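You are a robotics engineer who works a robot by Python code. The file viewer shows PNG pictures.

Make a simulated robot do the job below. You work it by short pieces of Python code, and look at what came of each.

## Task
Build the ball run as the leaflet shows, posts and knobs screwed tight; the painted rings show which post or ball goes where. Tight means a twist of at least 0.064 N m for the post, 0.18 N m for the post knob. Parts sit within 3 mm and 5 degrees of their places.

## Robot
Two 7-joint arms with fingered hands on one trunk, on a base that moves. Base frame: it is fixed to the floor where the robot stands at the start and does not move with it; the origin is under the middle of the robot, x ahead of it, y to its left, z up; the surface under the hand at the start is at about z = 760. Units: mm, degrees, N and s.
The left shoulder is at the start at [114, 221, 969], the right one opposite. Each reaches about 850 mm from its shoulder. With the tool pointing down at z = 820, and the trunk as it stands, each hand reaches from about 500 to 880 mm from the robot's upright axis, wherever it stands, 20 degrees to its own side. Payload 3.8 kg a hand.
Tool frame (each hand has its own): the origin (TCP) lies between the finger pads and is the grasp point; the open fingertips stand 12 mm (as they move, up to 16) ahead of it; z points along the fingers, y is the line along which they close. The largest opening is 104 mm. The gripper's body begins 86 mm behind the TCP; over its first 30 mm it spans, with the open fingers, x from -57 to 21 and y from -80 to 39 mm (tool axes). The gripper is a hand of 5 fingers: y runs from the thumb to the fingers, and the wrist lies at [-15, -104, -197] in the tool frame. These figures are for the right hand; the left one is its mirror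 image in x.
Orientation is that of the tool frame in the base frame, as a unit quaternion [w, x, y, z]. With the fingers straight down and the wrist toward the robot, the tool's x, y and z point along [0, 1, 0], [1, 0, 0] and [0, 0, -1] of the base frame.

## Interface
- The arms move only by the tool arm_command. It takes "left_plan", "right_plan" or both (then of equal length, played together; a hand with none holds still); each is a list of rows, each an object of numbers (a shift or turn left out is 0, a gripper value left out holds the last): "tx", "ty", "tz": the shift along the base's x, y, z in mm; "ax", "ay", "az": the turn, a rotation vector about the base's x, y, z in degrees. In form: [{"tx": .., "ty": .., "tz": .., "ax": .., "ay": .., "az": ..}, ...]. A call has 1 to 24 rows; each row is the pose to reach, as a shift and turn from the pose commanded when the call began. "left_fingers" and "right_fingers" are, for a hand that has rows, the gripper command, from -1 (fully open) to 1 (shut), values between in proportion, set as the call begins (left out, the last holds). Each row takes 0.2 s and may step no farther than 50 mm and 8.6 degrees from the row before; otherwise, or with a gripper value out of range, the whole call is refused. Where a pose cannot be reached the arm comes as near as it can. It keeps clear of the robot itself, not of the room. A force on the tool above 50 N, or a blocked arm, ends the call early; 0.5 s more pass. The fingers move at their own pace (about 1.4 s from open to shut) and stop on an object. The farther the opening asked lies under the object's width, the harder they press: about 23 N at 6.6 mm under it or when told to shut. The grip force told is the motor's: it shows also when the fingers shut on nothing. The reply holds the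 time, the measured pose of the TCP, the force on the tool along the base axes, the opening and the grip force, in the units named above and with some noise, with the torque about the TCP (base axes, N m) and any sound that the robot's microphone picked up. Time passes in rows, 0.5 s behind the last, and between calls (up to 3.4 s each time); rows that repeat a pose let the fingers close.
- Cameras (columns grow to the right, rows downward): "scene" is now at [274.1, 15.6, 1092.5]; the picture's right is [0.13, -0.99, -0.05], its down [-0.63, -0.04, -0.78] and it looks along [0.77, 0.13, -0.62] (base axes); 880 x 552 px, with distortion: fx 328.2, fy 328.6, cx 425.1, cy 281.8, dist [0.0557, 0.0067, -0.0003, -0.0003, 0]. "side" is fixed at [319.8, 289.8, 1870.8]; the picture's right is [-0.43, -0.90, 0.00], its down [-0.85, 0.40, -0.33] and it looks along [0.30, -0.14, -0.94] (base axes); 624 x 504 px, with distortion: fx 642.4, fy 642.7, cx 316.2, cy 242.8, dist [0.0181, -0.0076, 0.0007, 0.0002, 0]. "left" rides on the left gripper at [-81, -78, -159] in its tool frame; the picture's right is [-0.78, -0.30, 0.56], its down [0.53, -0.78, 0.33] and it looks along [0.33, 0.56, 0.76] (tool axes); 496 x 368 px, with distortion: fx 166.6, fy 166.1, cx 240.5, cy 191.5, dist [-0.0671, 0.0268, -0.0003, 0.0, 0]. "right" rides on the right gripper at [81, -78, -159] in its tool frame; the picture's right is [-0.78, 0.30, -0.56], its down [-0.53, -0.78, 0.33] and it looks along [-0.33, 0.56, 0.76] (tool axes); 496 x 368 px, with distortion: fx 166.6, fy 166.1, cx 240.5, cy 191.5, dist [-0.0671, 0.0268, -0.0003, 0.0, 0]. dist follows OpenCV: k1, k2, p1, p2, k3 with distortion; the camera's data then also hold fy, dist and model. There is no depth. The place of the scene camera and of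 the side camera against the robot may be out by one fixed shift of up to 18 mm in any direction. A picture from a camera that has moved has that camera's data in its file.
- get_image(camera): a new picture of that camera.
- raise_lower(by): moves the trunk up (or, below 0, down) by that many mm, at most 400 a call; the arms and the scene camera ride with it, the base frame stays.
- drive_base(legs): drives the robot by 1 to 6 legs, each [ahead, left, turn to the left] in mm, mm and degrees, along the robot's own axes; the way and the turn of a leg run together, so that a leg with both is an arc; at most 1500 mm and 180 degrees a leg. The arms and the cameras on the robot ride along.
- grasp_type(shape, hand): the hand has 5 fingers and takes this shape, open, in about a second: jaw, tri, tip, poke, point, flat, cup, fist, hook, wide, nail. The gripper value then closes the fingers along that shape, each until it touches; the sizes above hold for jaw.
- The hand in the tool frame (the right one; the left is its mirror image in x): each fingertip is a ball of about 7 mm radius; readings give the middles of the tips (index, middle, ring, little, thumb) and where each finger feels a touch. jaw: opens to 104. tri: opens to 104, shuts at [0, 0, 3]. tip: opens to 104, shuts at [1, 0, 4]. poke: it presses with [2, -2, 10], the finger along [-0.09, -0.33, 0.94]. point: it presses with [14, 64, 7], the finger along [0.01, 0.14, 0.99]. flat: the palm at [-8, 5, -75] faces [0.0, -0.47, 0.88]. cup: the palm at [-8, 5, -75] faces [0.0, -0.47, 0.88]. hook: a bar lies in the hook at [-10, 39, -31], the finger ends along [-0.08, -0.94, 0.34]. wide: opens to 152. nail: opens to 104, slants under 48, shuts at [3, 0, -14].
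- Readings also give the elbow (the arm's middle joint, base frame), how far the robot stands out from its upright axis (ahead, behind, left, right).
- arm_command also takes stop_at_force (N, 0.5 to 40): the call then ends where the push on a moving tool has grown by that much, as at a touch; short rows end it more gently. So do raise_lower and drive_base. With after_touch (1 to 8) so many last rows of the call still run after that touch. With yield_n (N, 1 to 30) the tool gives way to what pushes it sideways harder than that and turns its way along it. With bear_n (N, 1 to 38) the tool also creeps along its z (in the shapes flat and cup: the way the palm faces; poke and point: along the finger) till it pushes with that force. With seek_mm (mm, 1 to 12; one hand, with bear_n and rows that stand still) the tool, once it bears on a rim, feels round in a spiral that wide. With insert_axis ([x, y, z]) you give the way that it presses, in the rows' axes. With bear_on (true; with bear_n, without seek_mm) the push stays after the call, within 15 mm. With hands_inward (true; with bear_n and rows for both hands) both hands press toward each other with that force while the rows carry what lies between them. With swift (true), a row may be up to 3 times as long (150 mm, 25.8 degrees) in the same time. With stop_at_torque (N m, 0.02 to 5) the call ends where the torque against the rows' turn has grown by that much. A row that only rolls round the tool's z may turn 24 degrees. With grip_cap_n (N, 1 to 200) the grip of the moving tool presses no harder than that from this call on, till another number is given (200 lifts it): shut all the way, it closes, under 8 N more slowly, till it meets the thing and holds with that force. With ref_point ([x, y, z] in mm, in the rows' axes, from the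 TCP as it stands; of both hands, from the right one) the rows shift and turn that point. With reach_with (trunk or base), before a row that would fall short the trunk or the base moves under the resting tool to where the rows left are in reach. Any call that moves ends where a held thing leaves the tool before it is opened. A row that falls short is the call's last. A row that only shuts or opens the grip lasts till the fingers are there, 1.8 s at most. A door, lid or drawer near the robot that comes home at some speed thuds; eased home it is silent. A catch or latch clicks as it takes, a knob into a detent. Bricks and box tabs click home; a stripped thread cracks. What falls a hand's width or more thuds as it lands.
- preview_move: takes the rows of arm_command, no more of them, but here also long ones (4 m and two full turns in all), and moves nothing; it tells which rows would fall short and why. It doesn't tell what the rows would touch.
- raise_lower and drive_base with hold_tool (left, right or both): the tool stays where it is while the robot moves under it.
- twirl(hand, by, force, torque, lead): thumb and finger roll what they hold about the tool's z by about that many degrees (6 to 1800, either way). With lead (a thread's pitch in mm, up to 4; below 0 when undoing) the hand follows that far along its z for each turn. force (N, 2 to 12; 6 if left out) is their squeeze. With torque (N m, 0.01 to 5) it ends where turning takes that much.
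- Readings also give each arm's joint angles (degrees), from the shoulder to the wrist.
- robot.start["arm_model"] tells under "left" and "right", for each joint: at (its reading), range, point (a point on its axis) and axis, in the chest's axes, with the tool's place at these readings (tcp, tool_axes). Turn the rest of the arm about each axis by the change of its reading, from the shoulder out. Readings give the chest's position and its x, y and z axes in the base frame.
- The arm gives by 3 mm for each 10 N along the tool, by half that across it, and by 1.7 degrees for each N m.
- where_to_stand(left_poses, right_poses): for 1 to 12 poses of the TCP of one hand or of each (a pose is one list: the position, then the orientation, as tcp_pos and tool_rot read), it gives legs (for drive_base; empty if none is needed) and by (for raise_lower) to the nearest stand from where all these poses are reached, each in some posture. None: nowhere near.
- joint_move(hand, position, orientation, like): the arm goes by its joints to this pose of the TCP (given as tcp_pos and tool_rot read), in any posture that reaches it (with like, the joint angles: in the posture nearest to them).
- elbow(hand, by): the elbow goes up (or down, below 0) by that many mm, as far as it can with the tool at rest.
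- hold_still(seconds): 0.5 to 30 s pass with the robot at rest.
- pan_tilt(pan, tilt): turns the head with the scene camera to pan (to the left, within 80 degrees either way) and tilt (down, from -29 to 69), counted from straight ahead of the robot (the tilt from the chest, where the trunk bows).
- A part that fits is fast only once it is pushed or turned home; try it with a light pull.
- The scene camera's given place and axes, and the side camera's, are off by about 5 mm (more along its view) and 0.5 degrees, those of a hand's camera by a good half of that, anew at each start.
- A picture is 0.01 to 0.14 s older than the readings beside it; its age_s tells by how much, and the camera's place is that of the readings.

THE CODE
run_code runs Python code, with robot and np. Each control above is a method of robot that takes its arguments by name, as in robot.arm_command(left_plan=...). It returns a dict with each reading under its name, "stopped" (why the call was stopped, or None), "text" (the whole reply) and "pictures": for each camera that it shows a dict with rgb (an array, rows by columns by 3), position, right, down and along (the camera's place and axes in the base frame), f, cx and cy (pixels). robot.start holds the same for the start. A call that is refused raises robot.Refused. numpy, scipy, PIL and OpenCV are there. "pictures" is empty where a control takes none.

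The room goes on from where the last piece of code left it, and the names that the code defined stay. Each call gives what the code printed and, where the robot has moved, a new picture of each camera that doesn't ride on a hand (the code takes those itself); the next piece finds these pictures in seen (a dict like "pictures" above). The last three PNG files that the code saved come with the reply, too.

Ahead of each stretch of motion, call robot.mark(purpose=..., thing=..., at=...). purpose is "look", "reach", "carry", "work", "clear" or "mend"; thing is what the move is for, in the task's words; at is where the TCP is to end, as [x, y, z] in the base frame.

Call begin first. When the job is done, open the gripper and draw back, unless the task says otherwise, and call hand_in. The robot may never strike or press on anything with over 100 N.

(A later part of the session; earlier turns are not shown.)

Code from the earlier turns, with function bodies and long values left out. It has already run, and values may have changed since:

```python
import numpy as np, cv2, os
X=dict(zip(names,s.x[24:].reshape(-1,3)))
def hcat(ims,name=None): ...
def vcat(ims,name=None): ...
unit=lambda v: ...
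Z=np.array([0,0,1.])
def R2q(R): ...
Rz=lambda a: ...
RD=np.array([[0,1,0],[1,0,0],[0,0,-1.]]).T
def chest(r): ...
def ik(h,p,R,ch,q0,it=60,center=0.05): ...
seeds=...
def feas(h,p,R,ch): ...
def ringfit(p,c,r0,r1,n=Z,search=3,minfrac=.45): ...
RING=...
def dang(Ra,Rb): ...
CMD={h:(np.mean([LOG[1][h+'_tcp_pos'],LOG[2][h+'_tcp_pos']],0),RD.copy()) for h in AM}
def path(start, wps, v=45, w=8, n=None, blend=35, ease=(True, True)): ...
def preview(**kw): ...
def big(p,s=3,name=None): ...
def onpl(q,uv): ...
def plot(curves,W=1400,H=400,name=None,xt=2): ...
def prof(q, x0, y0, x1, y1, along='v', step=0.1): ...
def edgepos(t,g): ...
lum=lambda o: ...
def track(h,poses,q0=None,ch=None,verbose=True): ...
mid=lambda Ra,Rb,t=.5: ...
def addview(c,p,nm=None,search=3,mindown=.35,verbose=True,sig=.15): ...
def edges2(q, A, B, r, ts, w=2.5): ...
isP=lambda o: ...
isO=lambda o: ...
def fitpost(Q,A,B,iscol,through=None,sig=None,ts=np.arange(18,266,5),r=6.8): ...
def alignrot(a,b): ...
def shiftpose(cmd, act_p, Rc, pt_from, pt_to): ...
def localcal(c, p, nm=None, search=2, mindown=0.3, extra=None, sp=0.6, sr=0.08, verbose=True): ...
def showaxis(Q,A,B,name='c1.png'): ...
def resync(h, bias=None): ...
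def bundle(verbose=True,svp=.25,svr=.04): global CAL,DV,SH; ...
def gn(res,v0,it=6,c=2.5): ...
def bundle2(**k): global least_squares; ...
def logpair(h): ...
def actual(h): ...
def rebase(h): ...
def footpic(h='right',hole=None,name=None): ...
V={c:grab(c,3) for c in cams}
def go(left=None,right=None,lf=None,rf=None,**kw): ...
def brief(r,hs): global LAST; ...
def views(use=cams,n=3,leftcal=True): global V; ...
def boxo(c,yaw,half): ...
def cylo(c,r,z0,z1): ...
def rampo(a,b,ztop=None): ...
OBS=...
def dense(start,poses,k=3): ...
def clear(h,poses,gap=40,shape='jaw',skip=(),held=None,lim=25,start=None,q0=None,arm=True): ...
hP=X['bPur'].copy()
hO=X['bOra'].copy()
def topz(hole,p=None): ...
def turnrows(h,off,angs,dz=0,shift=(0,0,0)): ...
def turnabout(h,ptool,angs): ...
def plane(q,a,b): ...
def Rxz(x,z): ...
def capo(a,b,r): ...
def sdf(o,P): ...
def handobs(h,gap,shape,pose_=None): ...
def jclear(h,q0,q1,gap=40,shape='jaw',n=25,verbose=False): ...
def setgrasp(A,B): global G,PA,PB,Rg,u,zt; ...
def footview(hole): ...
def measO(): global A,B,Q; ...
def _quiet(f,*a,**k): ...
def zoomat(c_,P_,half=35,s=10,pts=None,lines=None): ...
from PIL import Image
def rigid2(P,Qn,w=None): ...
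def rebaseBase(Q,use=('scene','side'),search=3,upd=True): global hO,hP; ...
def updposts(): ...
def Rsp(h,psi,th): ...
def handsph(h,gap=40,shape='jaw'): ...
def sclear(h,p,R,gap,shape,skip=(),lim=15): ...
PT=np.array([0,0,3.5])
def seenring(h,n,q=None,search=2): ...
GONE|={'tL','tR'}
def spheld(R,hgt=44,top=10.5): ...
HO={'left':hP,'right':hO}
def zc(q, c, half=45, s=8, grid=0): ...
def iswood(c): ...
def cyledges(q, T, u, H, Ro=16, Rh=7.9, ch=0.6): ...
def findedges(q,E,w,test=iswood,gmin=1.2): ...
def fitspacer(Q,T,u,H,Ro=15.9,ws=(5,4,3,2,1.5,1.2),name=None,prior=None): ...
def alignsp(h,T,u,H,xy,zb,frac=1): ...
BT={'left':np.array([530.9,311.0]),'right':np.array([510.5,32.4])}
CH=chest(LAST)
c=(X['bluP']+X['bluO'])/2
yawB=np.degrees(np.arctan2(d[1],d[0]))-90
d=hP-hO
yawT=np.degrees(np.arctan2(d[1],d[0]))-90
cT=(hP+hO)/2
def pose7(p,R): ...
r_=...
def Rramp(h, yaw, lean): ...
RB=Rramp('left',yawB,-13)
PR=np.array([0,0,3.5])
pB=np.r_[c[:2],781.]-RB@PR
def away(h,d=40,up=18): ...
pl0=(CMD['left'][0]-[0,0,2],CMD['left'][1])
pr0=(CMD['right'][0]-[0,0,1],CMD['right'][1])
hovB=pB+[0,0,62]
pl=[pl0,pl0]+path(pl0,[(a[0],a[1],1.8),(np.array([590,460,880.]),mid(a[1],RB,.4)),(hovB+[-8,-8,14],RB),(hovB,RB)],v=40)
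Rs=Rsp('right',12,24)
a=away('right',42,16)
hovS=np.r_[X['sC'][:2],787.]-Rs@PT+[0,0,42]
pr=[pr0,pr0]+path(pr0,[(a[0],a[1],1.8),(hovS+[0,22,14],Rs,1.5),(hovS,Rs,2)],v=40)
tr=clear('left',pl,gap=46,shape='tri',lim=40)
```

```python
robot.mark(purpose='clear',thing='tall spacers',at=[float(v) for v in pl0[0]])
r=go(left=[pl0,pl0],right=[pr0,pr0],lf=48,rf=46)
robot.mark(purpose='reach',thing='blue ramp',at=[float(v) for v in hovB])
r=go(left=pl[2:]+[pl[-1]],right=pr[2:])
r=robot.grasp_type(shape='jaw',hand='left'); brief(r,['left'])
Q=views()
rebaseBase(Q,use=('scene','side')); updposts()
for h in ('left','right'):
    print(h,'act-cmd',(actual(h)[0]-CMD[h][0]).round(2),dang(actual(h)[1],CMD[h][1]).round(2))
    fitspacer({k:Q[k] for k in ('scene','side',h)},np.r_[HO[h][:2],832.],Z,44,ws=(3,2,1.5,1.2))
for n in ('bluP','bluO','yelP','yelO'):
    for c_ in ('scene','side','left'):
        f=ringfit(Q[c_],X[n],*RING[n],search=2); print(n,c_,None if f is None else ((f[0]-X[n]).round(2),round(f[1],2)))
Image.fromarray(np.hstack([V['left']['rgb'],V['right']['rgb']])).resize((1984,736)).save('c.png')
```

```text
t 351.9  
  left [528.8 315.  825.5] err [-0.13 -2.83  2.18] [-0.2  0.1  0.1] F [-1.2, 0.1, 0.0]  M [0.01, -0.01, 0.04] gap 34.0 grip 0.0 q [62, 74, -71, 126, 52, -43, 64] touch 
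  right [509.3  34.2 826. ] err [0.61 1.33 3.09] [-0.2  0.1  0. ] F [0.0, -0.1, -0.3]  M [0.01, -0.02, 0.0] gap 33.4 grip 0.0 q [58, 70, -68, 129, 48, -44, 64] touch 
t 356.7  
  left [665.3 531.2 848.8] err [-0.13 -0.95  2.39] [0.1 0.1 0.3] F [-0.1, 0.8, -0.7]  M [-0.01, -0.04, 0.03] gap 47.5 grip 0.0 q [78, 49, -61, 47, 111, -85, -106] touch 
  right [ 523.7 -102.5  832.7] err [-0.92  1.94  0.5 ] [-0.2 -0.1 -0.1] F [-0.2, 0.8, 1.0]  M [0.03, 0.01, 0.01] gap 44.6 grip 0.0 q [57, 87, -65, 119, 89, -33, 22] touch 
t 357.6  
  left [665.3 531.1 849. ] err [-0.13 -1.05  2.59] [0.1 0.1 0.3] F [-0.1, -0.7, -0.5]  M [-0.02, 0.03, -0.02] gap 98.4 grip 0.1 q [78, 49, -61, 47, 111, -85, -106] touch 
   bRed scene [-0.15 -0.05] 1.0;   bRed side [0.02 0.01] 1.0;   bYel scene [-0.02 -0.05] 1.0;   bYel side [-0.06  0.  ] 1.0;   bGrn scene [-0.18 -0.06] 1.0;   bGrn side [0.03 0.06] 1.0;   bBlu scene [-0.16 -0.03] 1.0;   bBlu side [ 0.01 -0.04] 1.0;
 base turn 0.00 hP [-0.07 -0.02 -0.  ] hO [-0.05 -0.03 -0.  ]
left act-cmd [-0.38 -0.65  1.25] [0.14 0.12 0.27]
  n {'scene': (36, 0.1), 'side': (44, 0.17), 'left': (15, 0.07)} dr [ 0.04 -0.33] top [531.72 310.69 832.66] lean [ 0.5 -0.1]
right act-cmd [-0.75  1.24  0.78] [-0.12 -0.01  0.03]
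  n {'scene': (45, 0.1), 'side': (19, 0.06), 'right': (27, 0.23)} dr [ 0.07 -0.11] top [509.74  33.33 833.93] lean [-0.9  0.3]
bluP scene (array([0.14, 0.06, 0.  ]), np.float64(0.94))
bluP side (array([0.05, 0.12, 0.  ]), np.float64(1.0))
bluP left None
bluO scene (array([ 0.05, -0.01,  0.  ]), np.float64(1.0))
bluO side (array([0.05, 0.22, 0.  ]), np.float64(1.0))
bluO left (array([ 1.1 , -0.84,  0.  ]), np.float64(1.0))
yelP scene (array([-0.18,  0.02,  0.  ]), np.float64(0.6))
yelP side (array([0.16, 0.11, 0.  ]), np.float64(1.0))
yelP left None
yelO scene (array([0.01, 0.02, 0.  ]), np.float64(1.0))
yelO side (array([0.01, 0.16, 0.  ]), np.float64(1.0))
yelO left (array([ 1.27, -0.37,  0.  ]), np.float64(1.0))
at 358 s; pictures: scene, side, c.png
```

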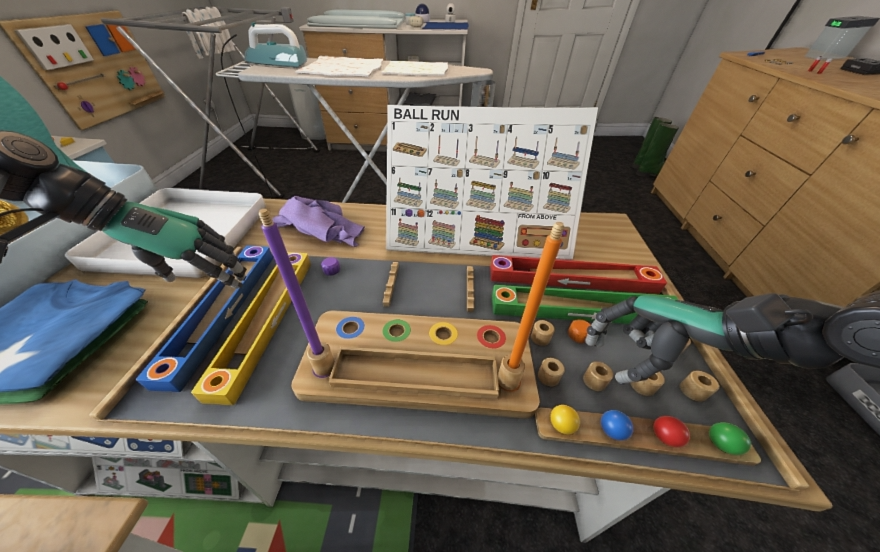

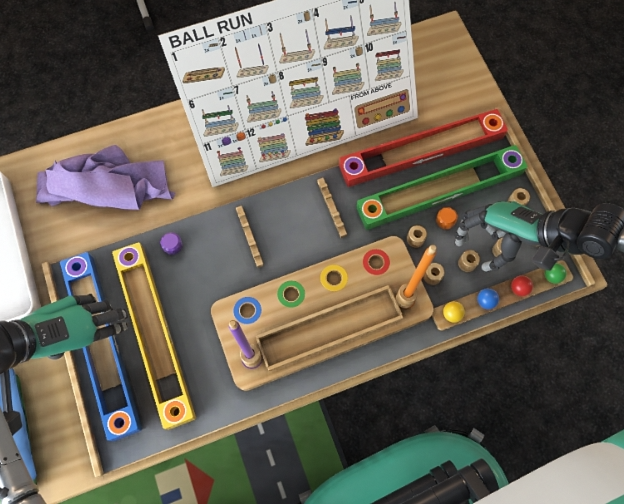

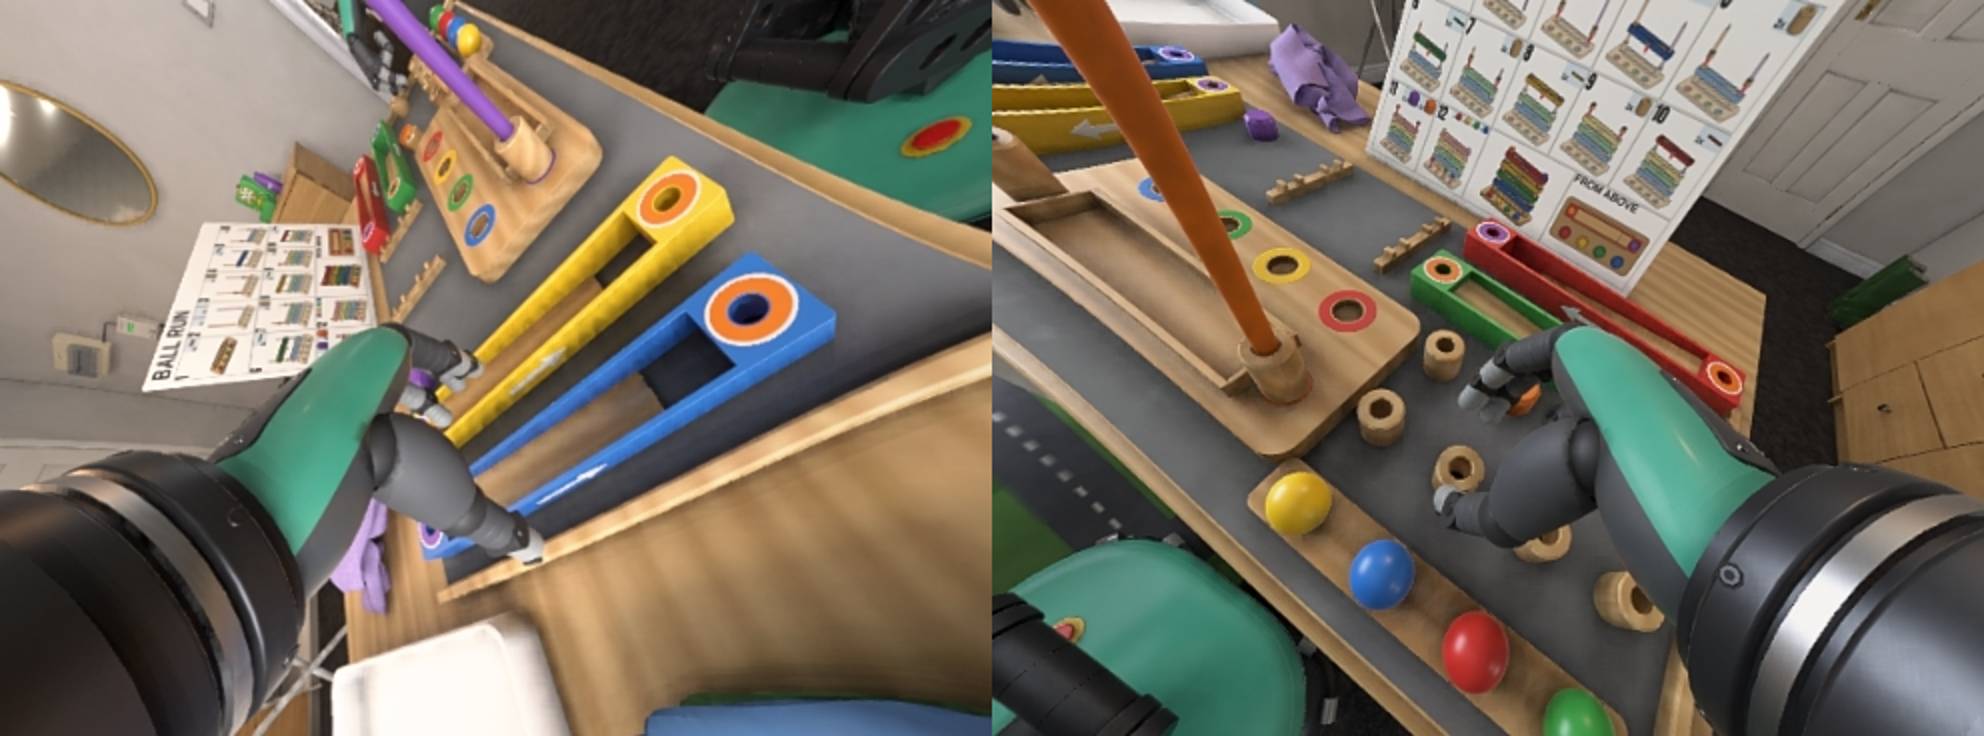

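```python
def rampc(nP,nO,off=0):
    d=X[nP]-X[nO]; return (X[nP]+X[nO])/2+unit(d)*off
cB=rampc('bluP','bluO',6)+[.8,-.5,0]
pa,Ra=actual('left'); p,R=CMD['left']; tgt=np.r_[cB[:2],781.]-R@PR; d=tgt-pa; print(d)
pl=path(CMD['left'],[(p+d*[1,1,.45],R),(p+d,R,1.6)],v=16,n=6,blend=10)
robot.mark(purpose='reach',thing='blue ramp',at=[float(v) for v in tgt])
r=go(left=pl+[pl[-1]],lf=62)
Q=views(); pa,Ra=actual('left'); f=ringfit(Q['left'],X['bluO'],*RING['bluO'],search=2)
print(pa,'O in tool',Ra.T@(f[0]-pa),'dir',Ra.T@unit(X['bluP']-X['bluO']),r['left_fingertips'])
ims=[zc(Q[k],np.r_[hO[:2],810.],40,6) for k in ('scene','side','right')]
ims2=[zc(Q[k],tgt,60,4) for k in ('scene','side','left')]
vcat([hcat(ims),hcat(ims2)],'a.png')
```

```text
[  7.15  -0.29 -63.3 ]
t 359.2  
  left [673.6 530.3 786.8] err [ 1.02 -1.56  3.69] [0.1 0.1 0.3] F [-0.7, -0.5, -0.2]  M [0.01, 0.04, 0.02] gap 62.7 grip 0.1 q [76, 43, -63, 35, 112, -82, -114] touch 
[673.65 530.77 785.37] O in tool [-138.74   -1.55  -42.4 ] dir [0.97 0.01 0.22] [[-6.4, 37.5, 2.9], [12.0, 38.0, 3.8], [27.8, 39.5, -0.4], [42.5, 41.4, -12.0], [0.5, -38.9, 2.8]]
at 359 s; pictures: scene, side, a.png
```

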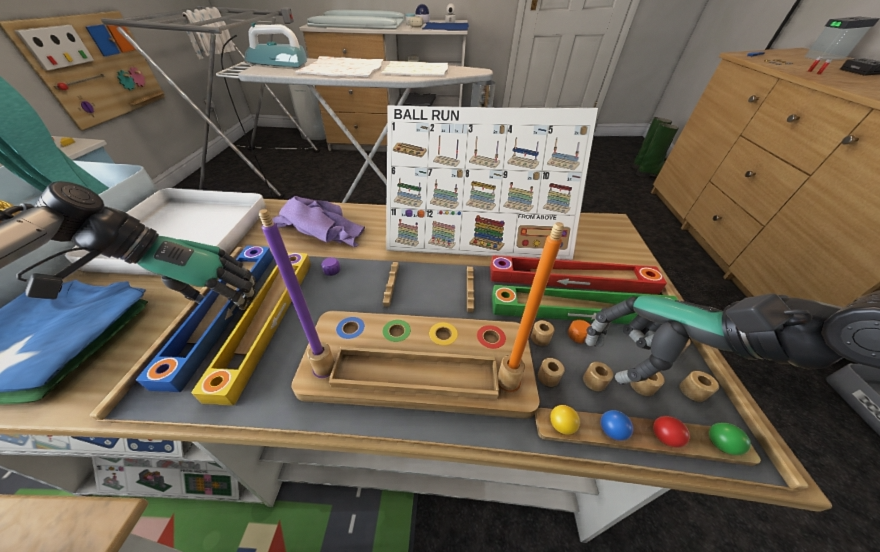

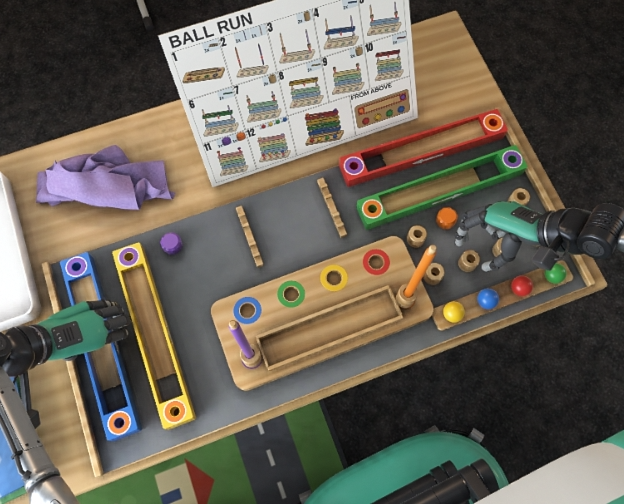

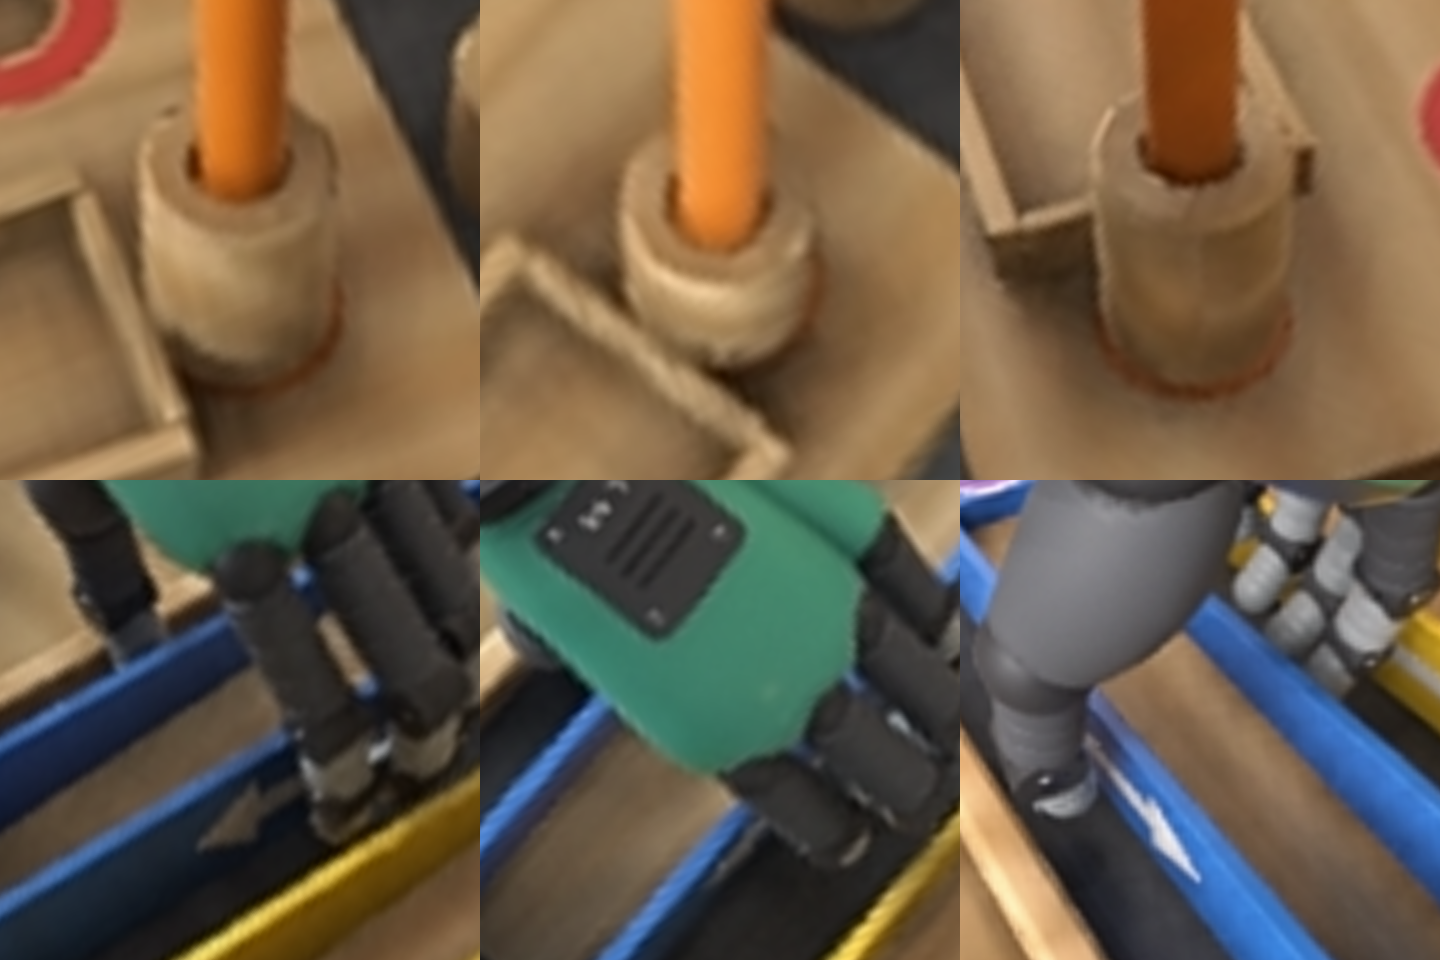

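```python
r=go(left=[(CMD['left'][0]-[0,0,1],CMD['left'][1])]*4,lf=41.5)
Q=views(); pa,Ra=actual('left'); f=ringfit(Q['left'],X['bluO'],*RING['bluO'],search=2)
print(pa,'O in tool',Ra.T@(f[0]-pa),r['left_fingertips'])
for n in ('bluP','bluO'):
    for c_ in ('scene','side'):
        f=ringfit(Q[c_],X[n],*RING[n],search=2); print(n,c_,None if f is None else ((f[0]-X[n]).round(2),round(f[1],2)))
```

```text
t 360.5  
  left [673.2 531.4 783.8] err [ 0.62 -0.46  1.69] [0.1 0.1 0.1] F [0.2, -1.8, 0.6] [-0.21, 0.26, 0.03] M [0.0, 0.0, 0.02] gap 43.1 grip 11.3 q [76, 42, -63, 34, 111, -82, -115] touch [[-6.5, 27.5, 4.2], [11.3, 25.9, 3.8], [26.5, 26.0, -0.2], None, [-0.8, -23.6, 2.9]]
Traceback (most recent call last):
  File "code111", line 3, in <module>
    print(pa,'O in tool',Ra.T@(f[0]-pa),r['left_fingertips'])
                               ~^^^
TypeError: 'NoneType' object is not subscriptable
at 360 s; pictures: scene, side
```

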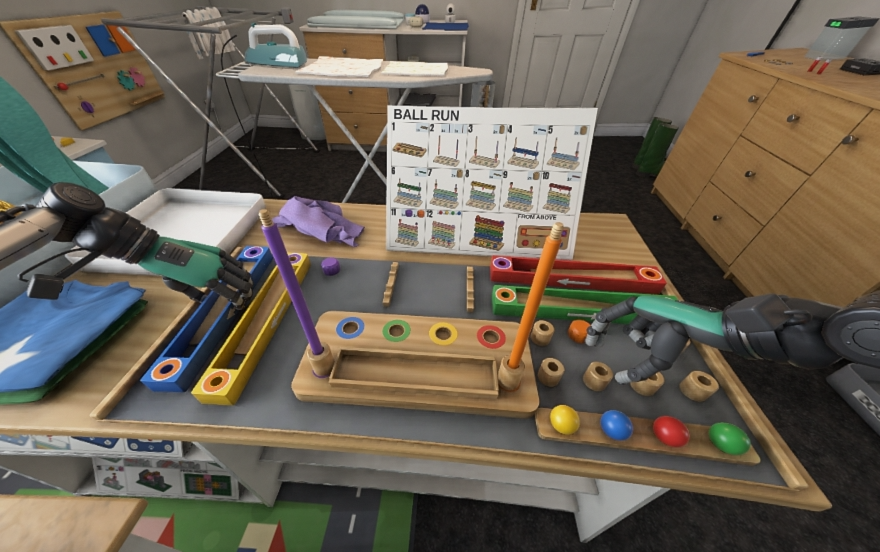

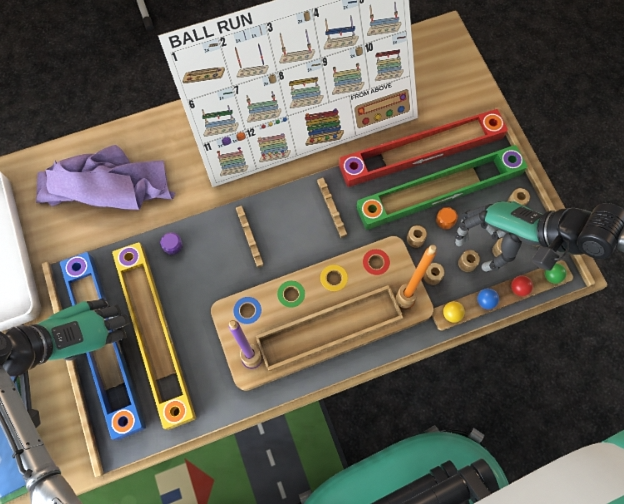

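```python
GONE|={'bluP','bluO'}
def ring3d(Q,c,rr=(12,20),n=Z,search=8,z=None,verbose=True):
    c=np.array(c,float)
    for it,sr in enumerate((search,1)):
        ob=[]
        for k,q in Q.items():
            v=unit(c-q['position'])
            if v@q['along']<.4 or -v@n<.2: continue
            f=ringfit(q,c,*rr,n=n,search=sr)
            if f is not None and f[2]<.6: ob.append((k,q['position'],unit(f[0]-q['position']),f[1]))
        if not ob: return None
        A=sum(np.eye(3)-np.outer(o[2],o[2]) for o in ob); b=sum((np.eye(3)-np.outer(o[2],o[2]))@o[1] for o in ob)
        wz=1e-3 if z is None and len(ob)>1 else 100; A=A+wz*np.outer(Z,Z); b=b+wz*Z*(c[2] if z is None else z); c=np.linalg.solve(A,b)
    if verbose: print('   ring',c.round(2),[(o[0],round(o[3],2),round(float(np.linalg.norm(np.cross(c-o[1],o[2]))),2)) for o in ob])
    return c
rP=ring3d(Q,X['bluP']+[0,7,0],z=795.8); rO=ring3d(Q,X['bluO']+[0,-8,0],z=795.8); print(np.linalg.norm(rP-rO))
def ramptool(h,rP,rO):
    pa,Ra=actual(h); return Ra.T@(rP-pa),Ra.T@(rO-pa),Ra.T@Z
RT=ramptool('left',rP,rO); print(RT)
def rampheld(RT):
    P,O,up=RT; u=unit(P-O); w=np.cross(up,u); S=[]
    for t_ in np.linspace(-5,np.linalg.norm(P-O)+5,14):
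        for s_ in (-10,10): S.append(np.r_[O+u*t_+w*s_-up*15,19])
    return np.array(S)
def ramppose(RT,ztop,tP=None,tO=None):
    # true tool pose at which the ramp lies level over the posts
    P,O,up=RT; tP=hP if tP is None else tP; tO=hO if tO is None else tO
    u=unit(P-O); up=unit(up-u*(up@u)); Mt=np.c_[u,np.cross(up,u),up]
    uw=unit(np.r_[(tP-tO)[:2],0]); R=np.c_[uw,np.cross(Z,uw),Z]@Mt.T
    return np.r_[((tP+tO)/2)[:2],ztop]-R@((P+O)/2),R
OBS.pop('blue',None)
e,Re=ramppose(RT,1112); p,R=CMD['left']; e=e-[0,-1,2.5]
w=[(p+[0,0,50],R,1.6),(np.array([640,520,1000.]),mid(R,Re,.25)),(np.array([590,440,1115.]),mid(R,Re,.55)),(e+[8,60,28],mid(R,Re,.95)),(e+[0,5,14],Re,1.3),(e,Re,2.5)]
pl=path(CMD['left'],w,v=40,w=6.5,blend=45); print(len(pl),e)
tr=clear('left',pl,gap=46,held=rampheld(RT),lim=60); print([t_[0].round().astype(int).tolist() for t_ in tr[::3]])
H=rampheld(RT); print([round(float(min((sdf(OBS[k],H[:,:3]@R_.T+p_)-19).min() for k in ('postP','postO')))) for p_,R_ in pl])
preview(left=pl)
```

```text
   ring [805.08 521.22 795.8 ] [('scene', np.float64(0.96), 0.19), ('side', np.float64(1.0), 0.41), ('left', np.float64(0.73), 0.51)]
   ring [526.2  536.35 795.81] [('scene', np.float64(1.0), 0.15), ('side', np.float64(1.0), 0.38), ('left', np.float64(1.0), 0.57)]
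279.28388923915924
(array([132.61,   0.05,  19.42]), array([-139.66,    5.38,  -42.53]), array([ 0.22, -0.  , -0.98]))
21 [ 518.72  178.94 1099.02]
clear left {'table': (-3.4, 0, 33), 'postO': (13.7, 20, 32), 'postP': (13.8, 20, 58), 'yellow': (16.5, 0, 1), 'railL': (24.6, 0, 22)} nS 60 ('ikerr 0.0', [119, 27, -78, 111, 74, -106, 69])
[[76, 43, -63, 37, 111, -83, -114], [79, 55, -60, 58, 111, -82, -94], [85, 65, -58, 77, 108, -80, -67], [93, 70, -57, 96, 98, -79, -31], [102, 64, -59, 110, 85, -86, 6], [111, 46, -66, 116, 75, -100, 43], [118, 28, -74, 111, 74, -107, 66]]
[190, 190, 184, 170, 155, 141, 124, 97, 68, 42, 33, 32, 33, 35, 37, 39, 40, 36, 28, 19, 14]
PREVIEW ['every row is in reach']
at 360 s; pictures: scene, side
```

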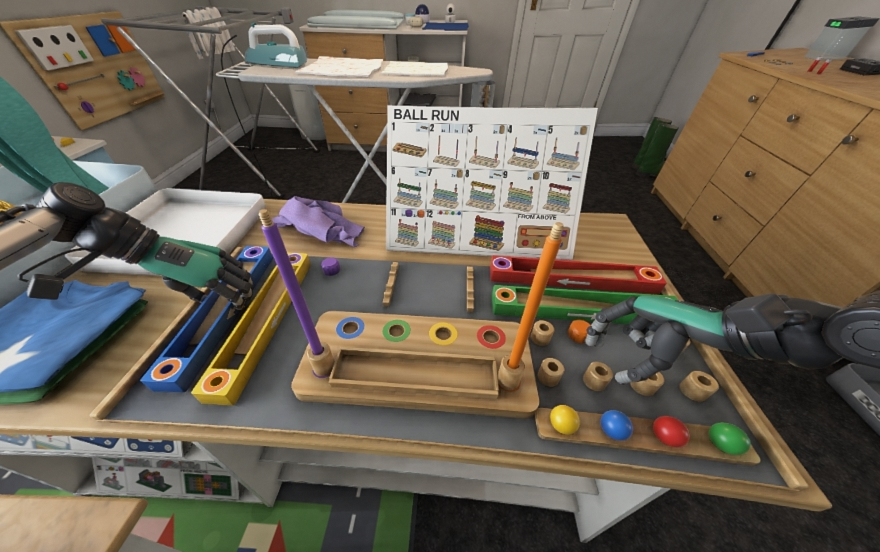

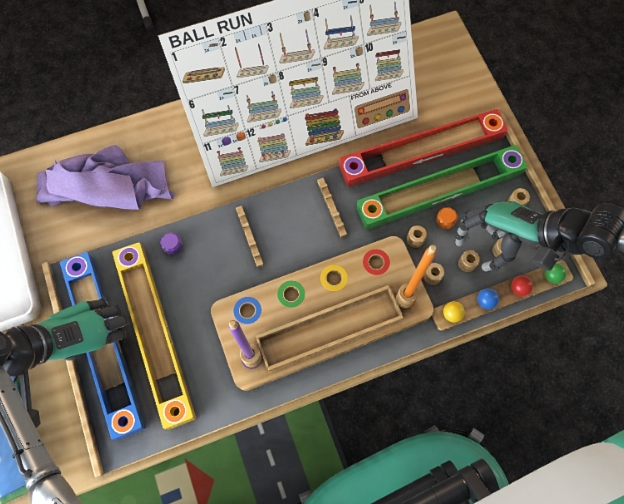

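```python
robot.mark(purpose='carry',thing='blue ramp',at=[float(v) for v in e])
r=go(left=[CMD['left']]+pl[:8],lf=38)
def rampnow(h,RT,Q,search=8):
    pa,Ra=actual(h); up=Ra@RT[2]
    a=ring3d(Q,pa+Ra@RT[0],n=up,search=search); b=ring3d(Q,pa+Ra@RT[1],n=up,search=search)
    for nm,x,t_ in (('P',a,RT[0]),('O',b,RT[1])):
        if x is not None: print(nm,'in tool',(Ra.T@(x-pa)).round(1),'was',t_.round(1))
    return a,b
Q=views(); a,b=rampnow('left',RT,Q)
Image.fromarray(V['left']['rgb']).resize((992,736)).save('c.png')
```

```text
t 363.4  
  left [ 631.2  503.7 1026. ] err [1.55 0.26 2.21] [-0.3 -0.1  0.1] F [0.2, -0.4, -1.1]  M [0.0, -0.02, 0.01] gap 42.7 grip 17.2 q [90, 68, -61, 84, 107, -78, -56] touch [[-6.7, 25.9, 3.9], [11.4, 26.6, 4.0], [27.2, 25.7, 0.3], None, [-0.2, -24.3, 3.0]]
   ring [ 751.72  554.87 1037.27] [('side', np.float64(0.52), 0.89), ('left', np.float64(0.69), 0.89)]
   ring [ 496.76  441.64 1035.98] [('scene', np.float64(1.0), 0.29), ('side', np.float64(1.0), 0.43), ('left', np.float64(1.0), 0.34)]
P in tool [132.9   0.3  18.9] was [132.6   0.   19.4]
O in tool [-139.2    2.7  -42.2] was [-139.7    5.4  -42.5]
at 363 s; pictures: scene, side, c.png
```

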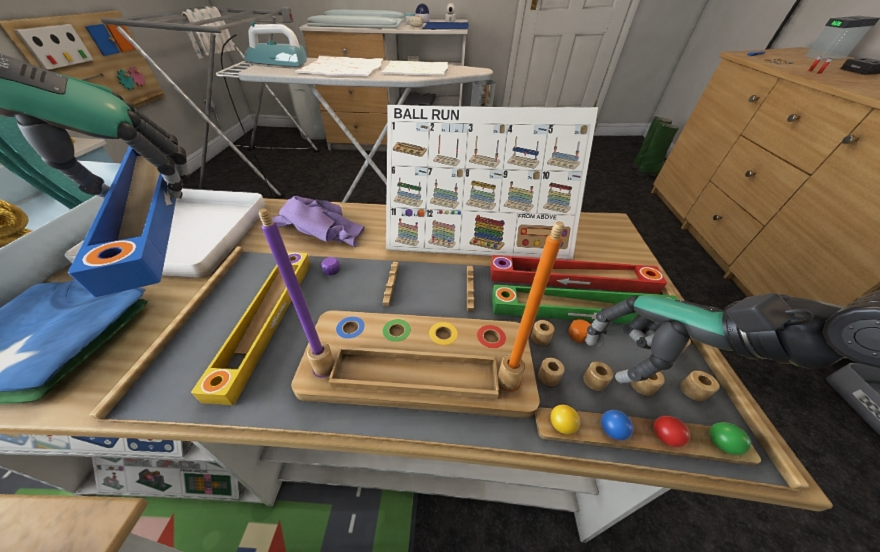

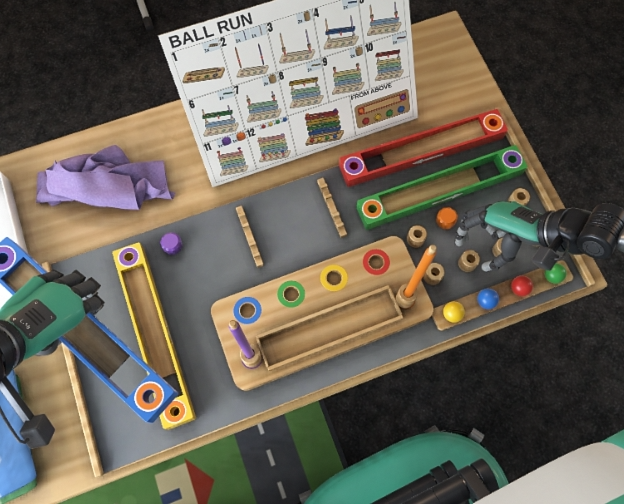

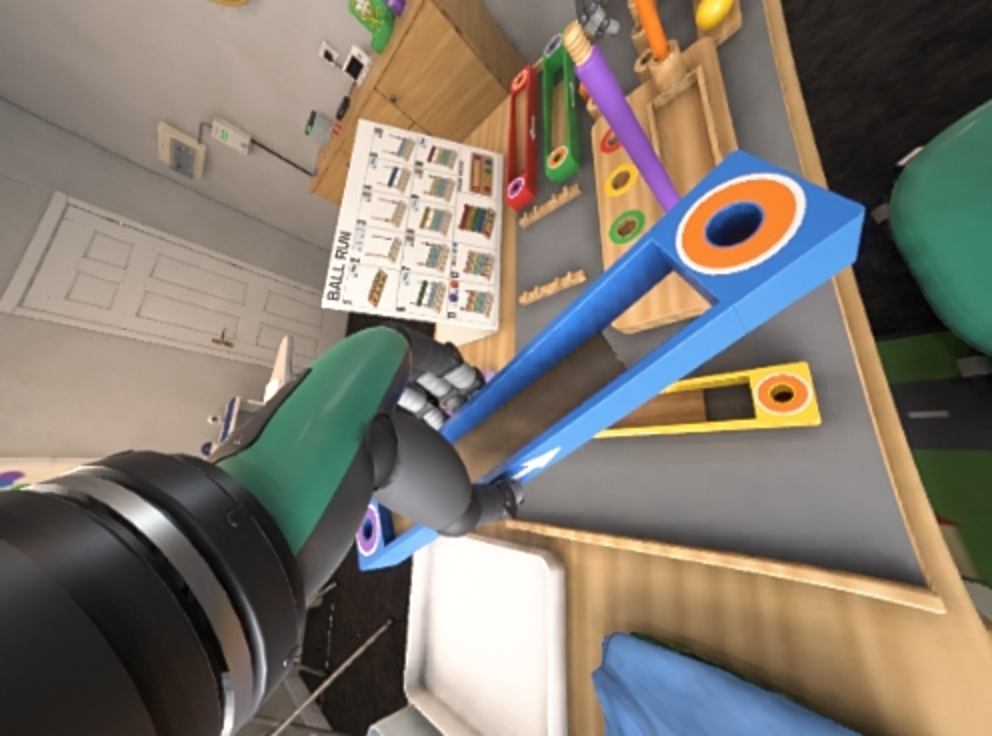

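```python
pa,Ra=actual('left'); RT=(Ra.T@(a-pa),Ra.T@(b-pa),RT[2])
e,Re=ramppose(RT,1108); p,R=CMD['left']; e=e-[0.3,-1,2.3]
w=[(np.array([595,445,1115.]),mid(R,Re,.33)),(e+[8,60,30],mid(R,Re,.93)),(e+[0,5,15],Re,1.3),(e,Re,2.5)]
pl=path(CMD['left'],w,v=40,w=6.5,blend=45); H=rampheld(RT)
print([round(float(min((sdf(OBS[k],H[:,:3]@R_.T+p_)-19).min() for k in ('postP','postO')))) for p_,R_ in pl])
r=go(left=pl+[pl[-1]])
Q=views(n=4); a,b=rampnow('left',RT,Q,search=5)
print('act-cmd',(actual('left')[0]-CMD['left'][0]).round(2))
ims=[]
for hh,isc in ((hP,isP),(hO,isO)):
    q3={k:Q[k] for k in ('scene','side','left')}
    A,B=fitpost(q3,hh+0,hh+[0,0,258],isc,through=(hh,.5))
    ims.append(hcat([zc(Q[k],np.r_[hh[:2],1085.],50,5) for k in ('scene','side','left')]))
vcat(ims,'a.png')
Image.fromarray(V['left']['rgb']).resize((992,736)).save('c.png')
```

```text
[84, 57, 38, 35, 31, 33, 35, 37, 38, 38, 33, 25, 15, 10]
t 366.5  
  left [ 520.5  174.8 1096.9] err [ 0.97 -3.69  1.84] [ 0.  -0.3 -0. ] F [-0.2, 0.5, -1.4]  M [-0.01, 0.01, -0.02] gap 42.6 grip 17.2 q [124, 27, -83, 110, 78, -101, 71] touch [[-6.5, 25.9, 3.9], [10.8, 26.4, 4.7], [26.6, 25.2, 0.1], None, [-0.1, -24.6, 2.9]]
   ring [ 530.99  308.79 1106.11] [('scene', np.float64(1.0), 0.65), ('side', np.float64(1.0), 0.21), ('left', np.float64(0.69), 0.64)]
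   ring [ 511.37   30.78 1110.24] [('scene', np.float64(1.0), 0.48), ('side', np.float64(1.0), 0.37), ('left', np.float64(1.0), 0.83)]
P in tool [131.5   0.6  20.9] was [132.9   0.3  18.9]
O in tool [-139.5    3.7  -44.1] was [-139.3    2.7  -42.2]
act-cmd [ 0.07 -2.12  2.65]
  scene 37 t 53.0 253.0 res [-0.31 -0.13  0.21] r 6.77
  side 25 t 18.0 253.0 res [-0.24  0.06  0.23] r 6.8
  left 4 t 43.0 63.0 res [-0.25 -0.03  0.25] r 6.81
  sd [0.56 0.5  1.72 0.97] A [530.96 310.98 787.85] B [ 531.7   311.52 1045.86] lean [0.16 0.12]
  scene 34 t 38.0 248.0 res [0.06 0.2  0.31] r 6.99
  side 1 t 163.0 163.0 res [0.13 0.13 0.13] r 6.47
  left 38 t 18.0 223.0 res [-1.41 -1.26 -0.9 ] r 6.97
  sd [0.52 0.42 1.73 0.9 ] A [510.73  32.87 787.84] B [ 510.31   32.33 1045.84] lean [-0.09 -0.12]
at 366 s; pictures: scene, side, a.png, c.png
```

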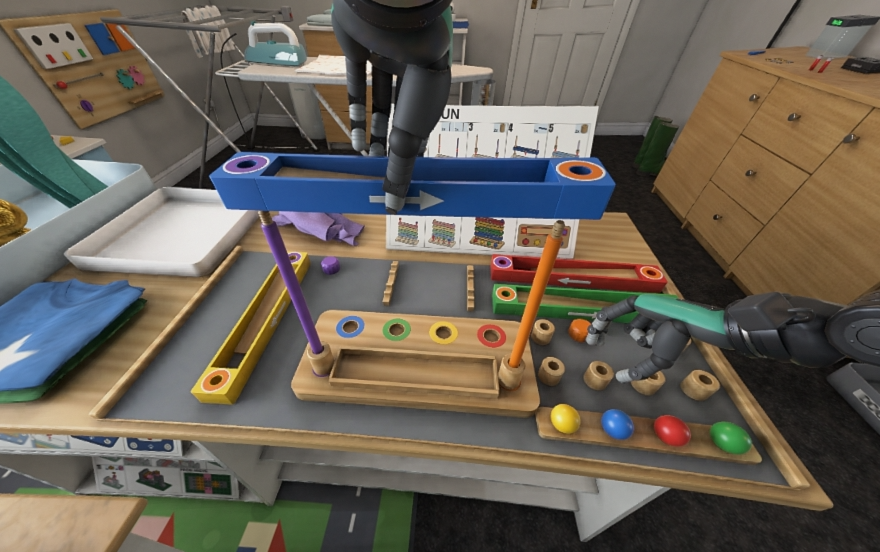

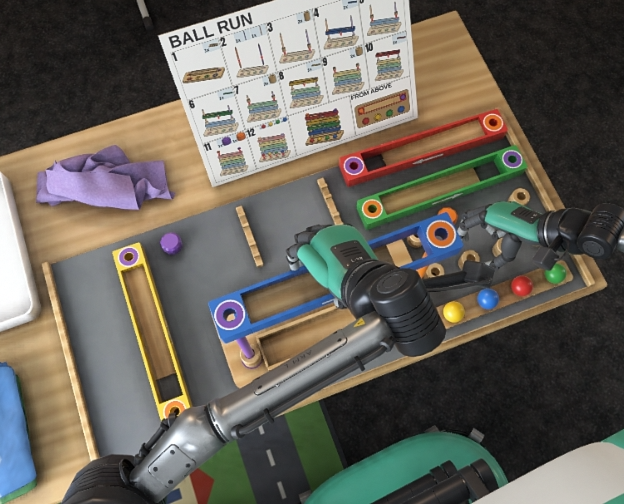

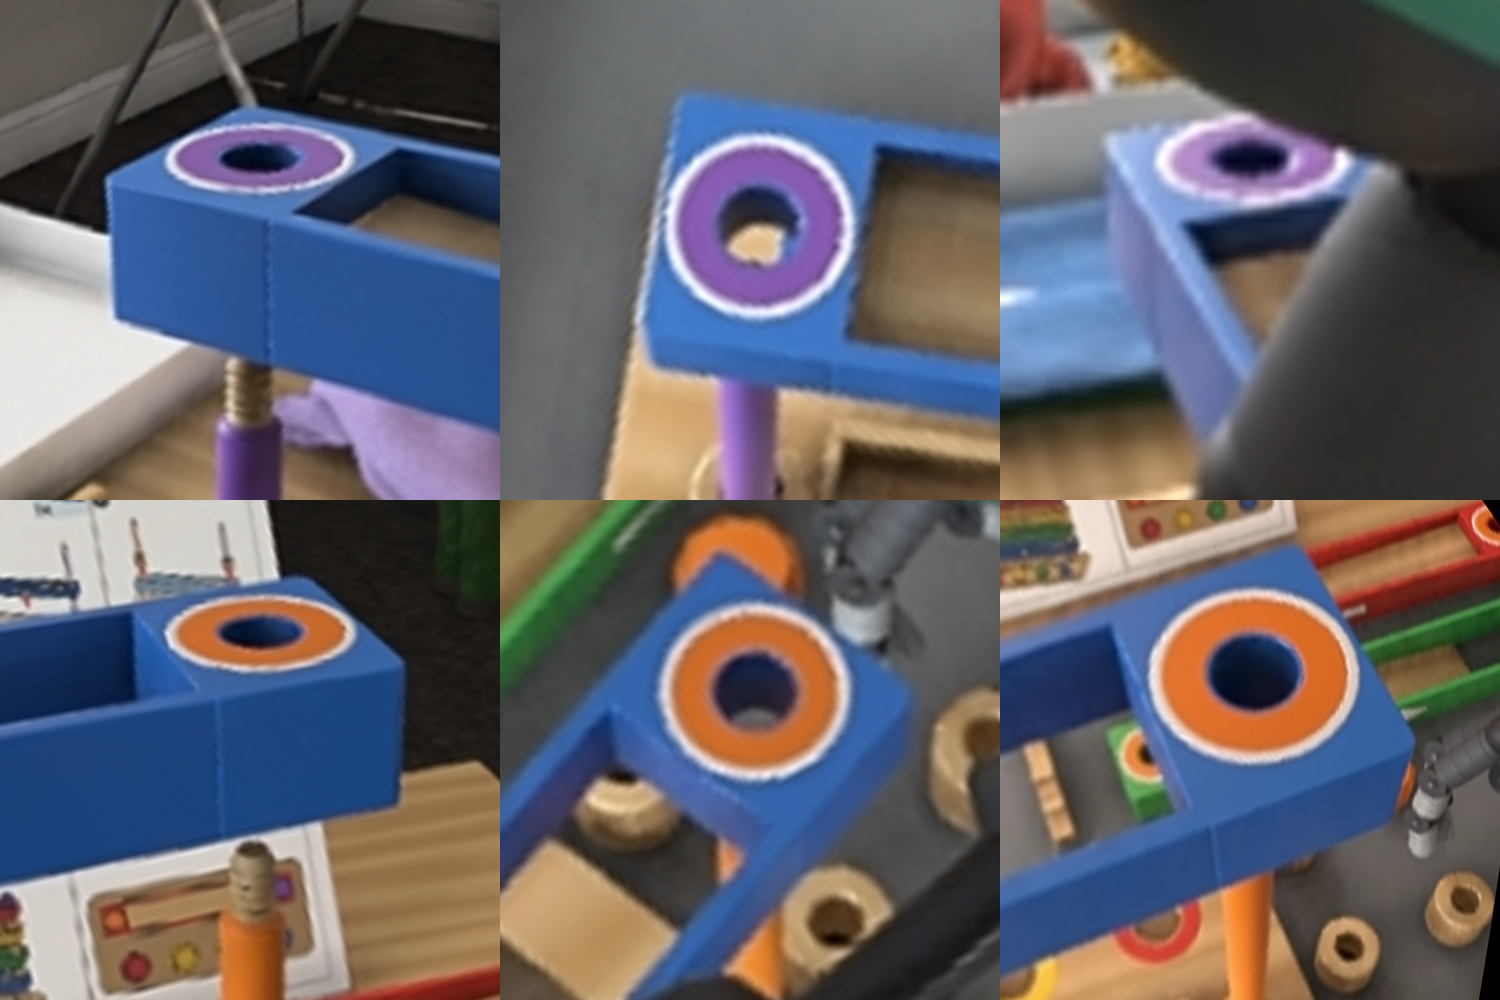

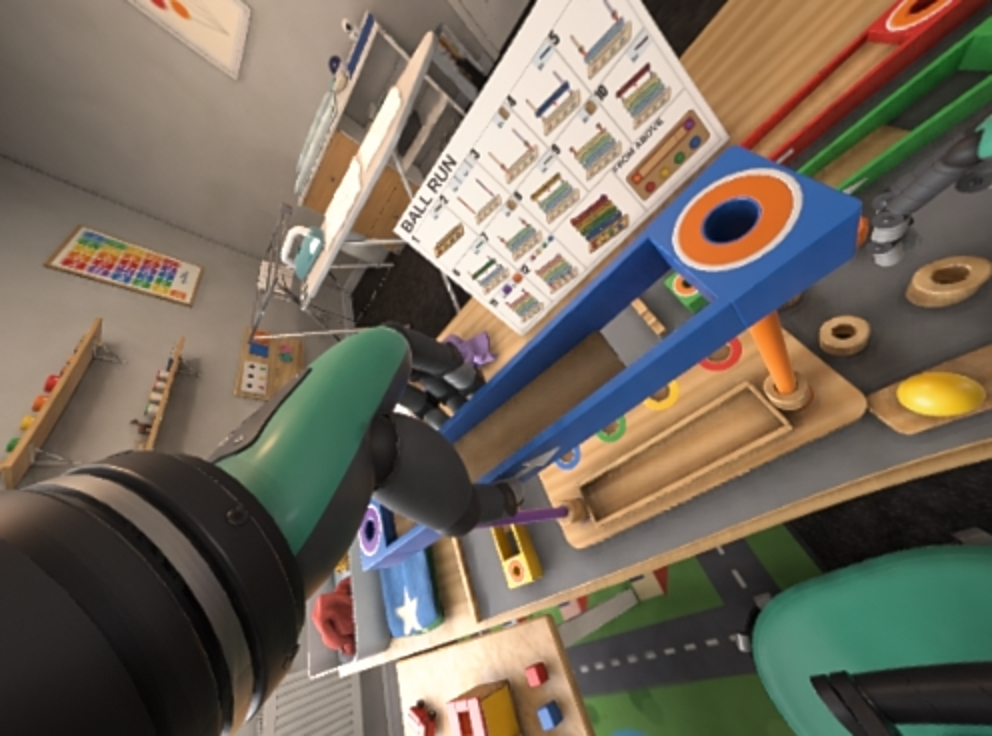

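```python
Q2={k:Q[k] for k in ('scene','side')}
a=ring3d(Q2,a,search=1); b=ring3d(Q2,b,search=1); print(np.linalg.norm(a-b))
def rampcorr(h,a,b,tP,tO,ztop,level=1.):
    pa,Ra=actual(h); u=unit(a-b); uw=unit(np.r_[(tP-tO)[:2],0]); uw=unit(uw+Z*u[2]*(1-level)); Rc=alignrot(u,uw)
    return shiftpose(CMD[h],pa,Rc,(a+b)/2,np.r_[((tP+tO)/2)[:2],ztop])
tP=np.r_[BT['left'],0]; tO=np.r_[BT['right'],0]
t1=rampcorr('left',a,b,tP,tO,1102); p,R=CMD['left']; print(t1[0]-p,dang(t1[1],R))
pl=[(p+(t1[0]-p)*np.array([t_,t_,t_**1.5]),mid(R,t1[1],t_)) for t_ in (.4,.8,1)]+[(t1[0]-[0,0,z_],t1[1]) for z_ in np.r_[2,5,np.arange(9,44.1,5)]]
r=go(left=pl+[pl[-1]]*2,stop_at_force=2.5)
Q=views(n=3); Q2={k:Q[k] for k in ('scene','side')}
a,b=rampnow('left',RT,Q2,search=4)
vcat([hcat([zc(Q[k],np.r_[hh[:2],1050.],50,5) for k in ('scene','side','left')]) for hh in (hP,hO)],'a.png')
```

```text
ring [ 531.15  308.77 1105.41] [('scene', np.float64(1.0), 0.23), ('side', np.float64(1.0), 0.23)]
   ring [ 511.22   30.34 1110.1 ] [('scene', np.float64(1.0), 0.04), ('side', np.float64(1.0), 0.04)]
279.1773889068209
[-0.46  2.32 -5.64] [ 0.96 -0.07 -0.09]
t 369.6  
  left [ 519.9  179.2 1048.3] err [ 0.83 -1.61  2.88] [-0.2 -0.2  0.1] F [-0.1, 0.8, -1.7] [0.33, 0.1, -1.75] M [0.02, 0.0, -0.02] gap 42.6 grip 16.5 q [120, 28, -87, 115, 73, -99, 74] touch [[-6.2, 26.5, 3.3], [11.3, 26.5, 3.9], [27.9, 25.5, 0.6], None, [0.5, -24.3, 2.7]]
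   ring [ 530.14  311.02 1058.57] [('scene', np.float64(0.98), 0.15), ('side', np.float64(1.0), 0.15)]
   ring [ 510.52   32.54 1058.44] [('scene', np.float64(1.0), 0.02), ('side', np.float64(1.0), 0.02)]
P in tool [132.9   0.1  21.1] was [132.9   0.3  18.9]
O in tool [-138.7    3.9  -43.5] was [-139.3    2.7  -42.2]
at 370 s; pictures: scene, side, a.png
```

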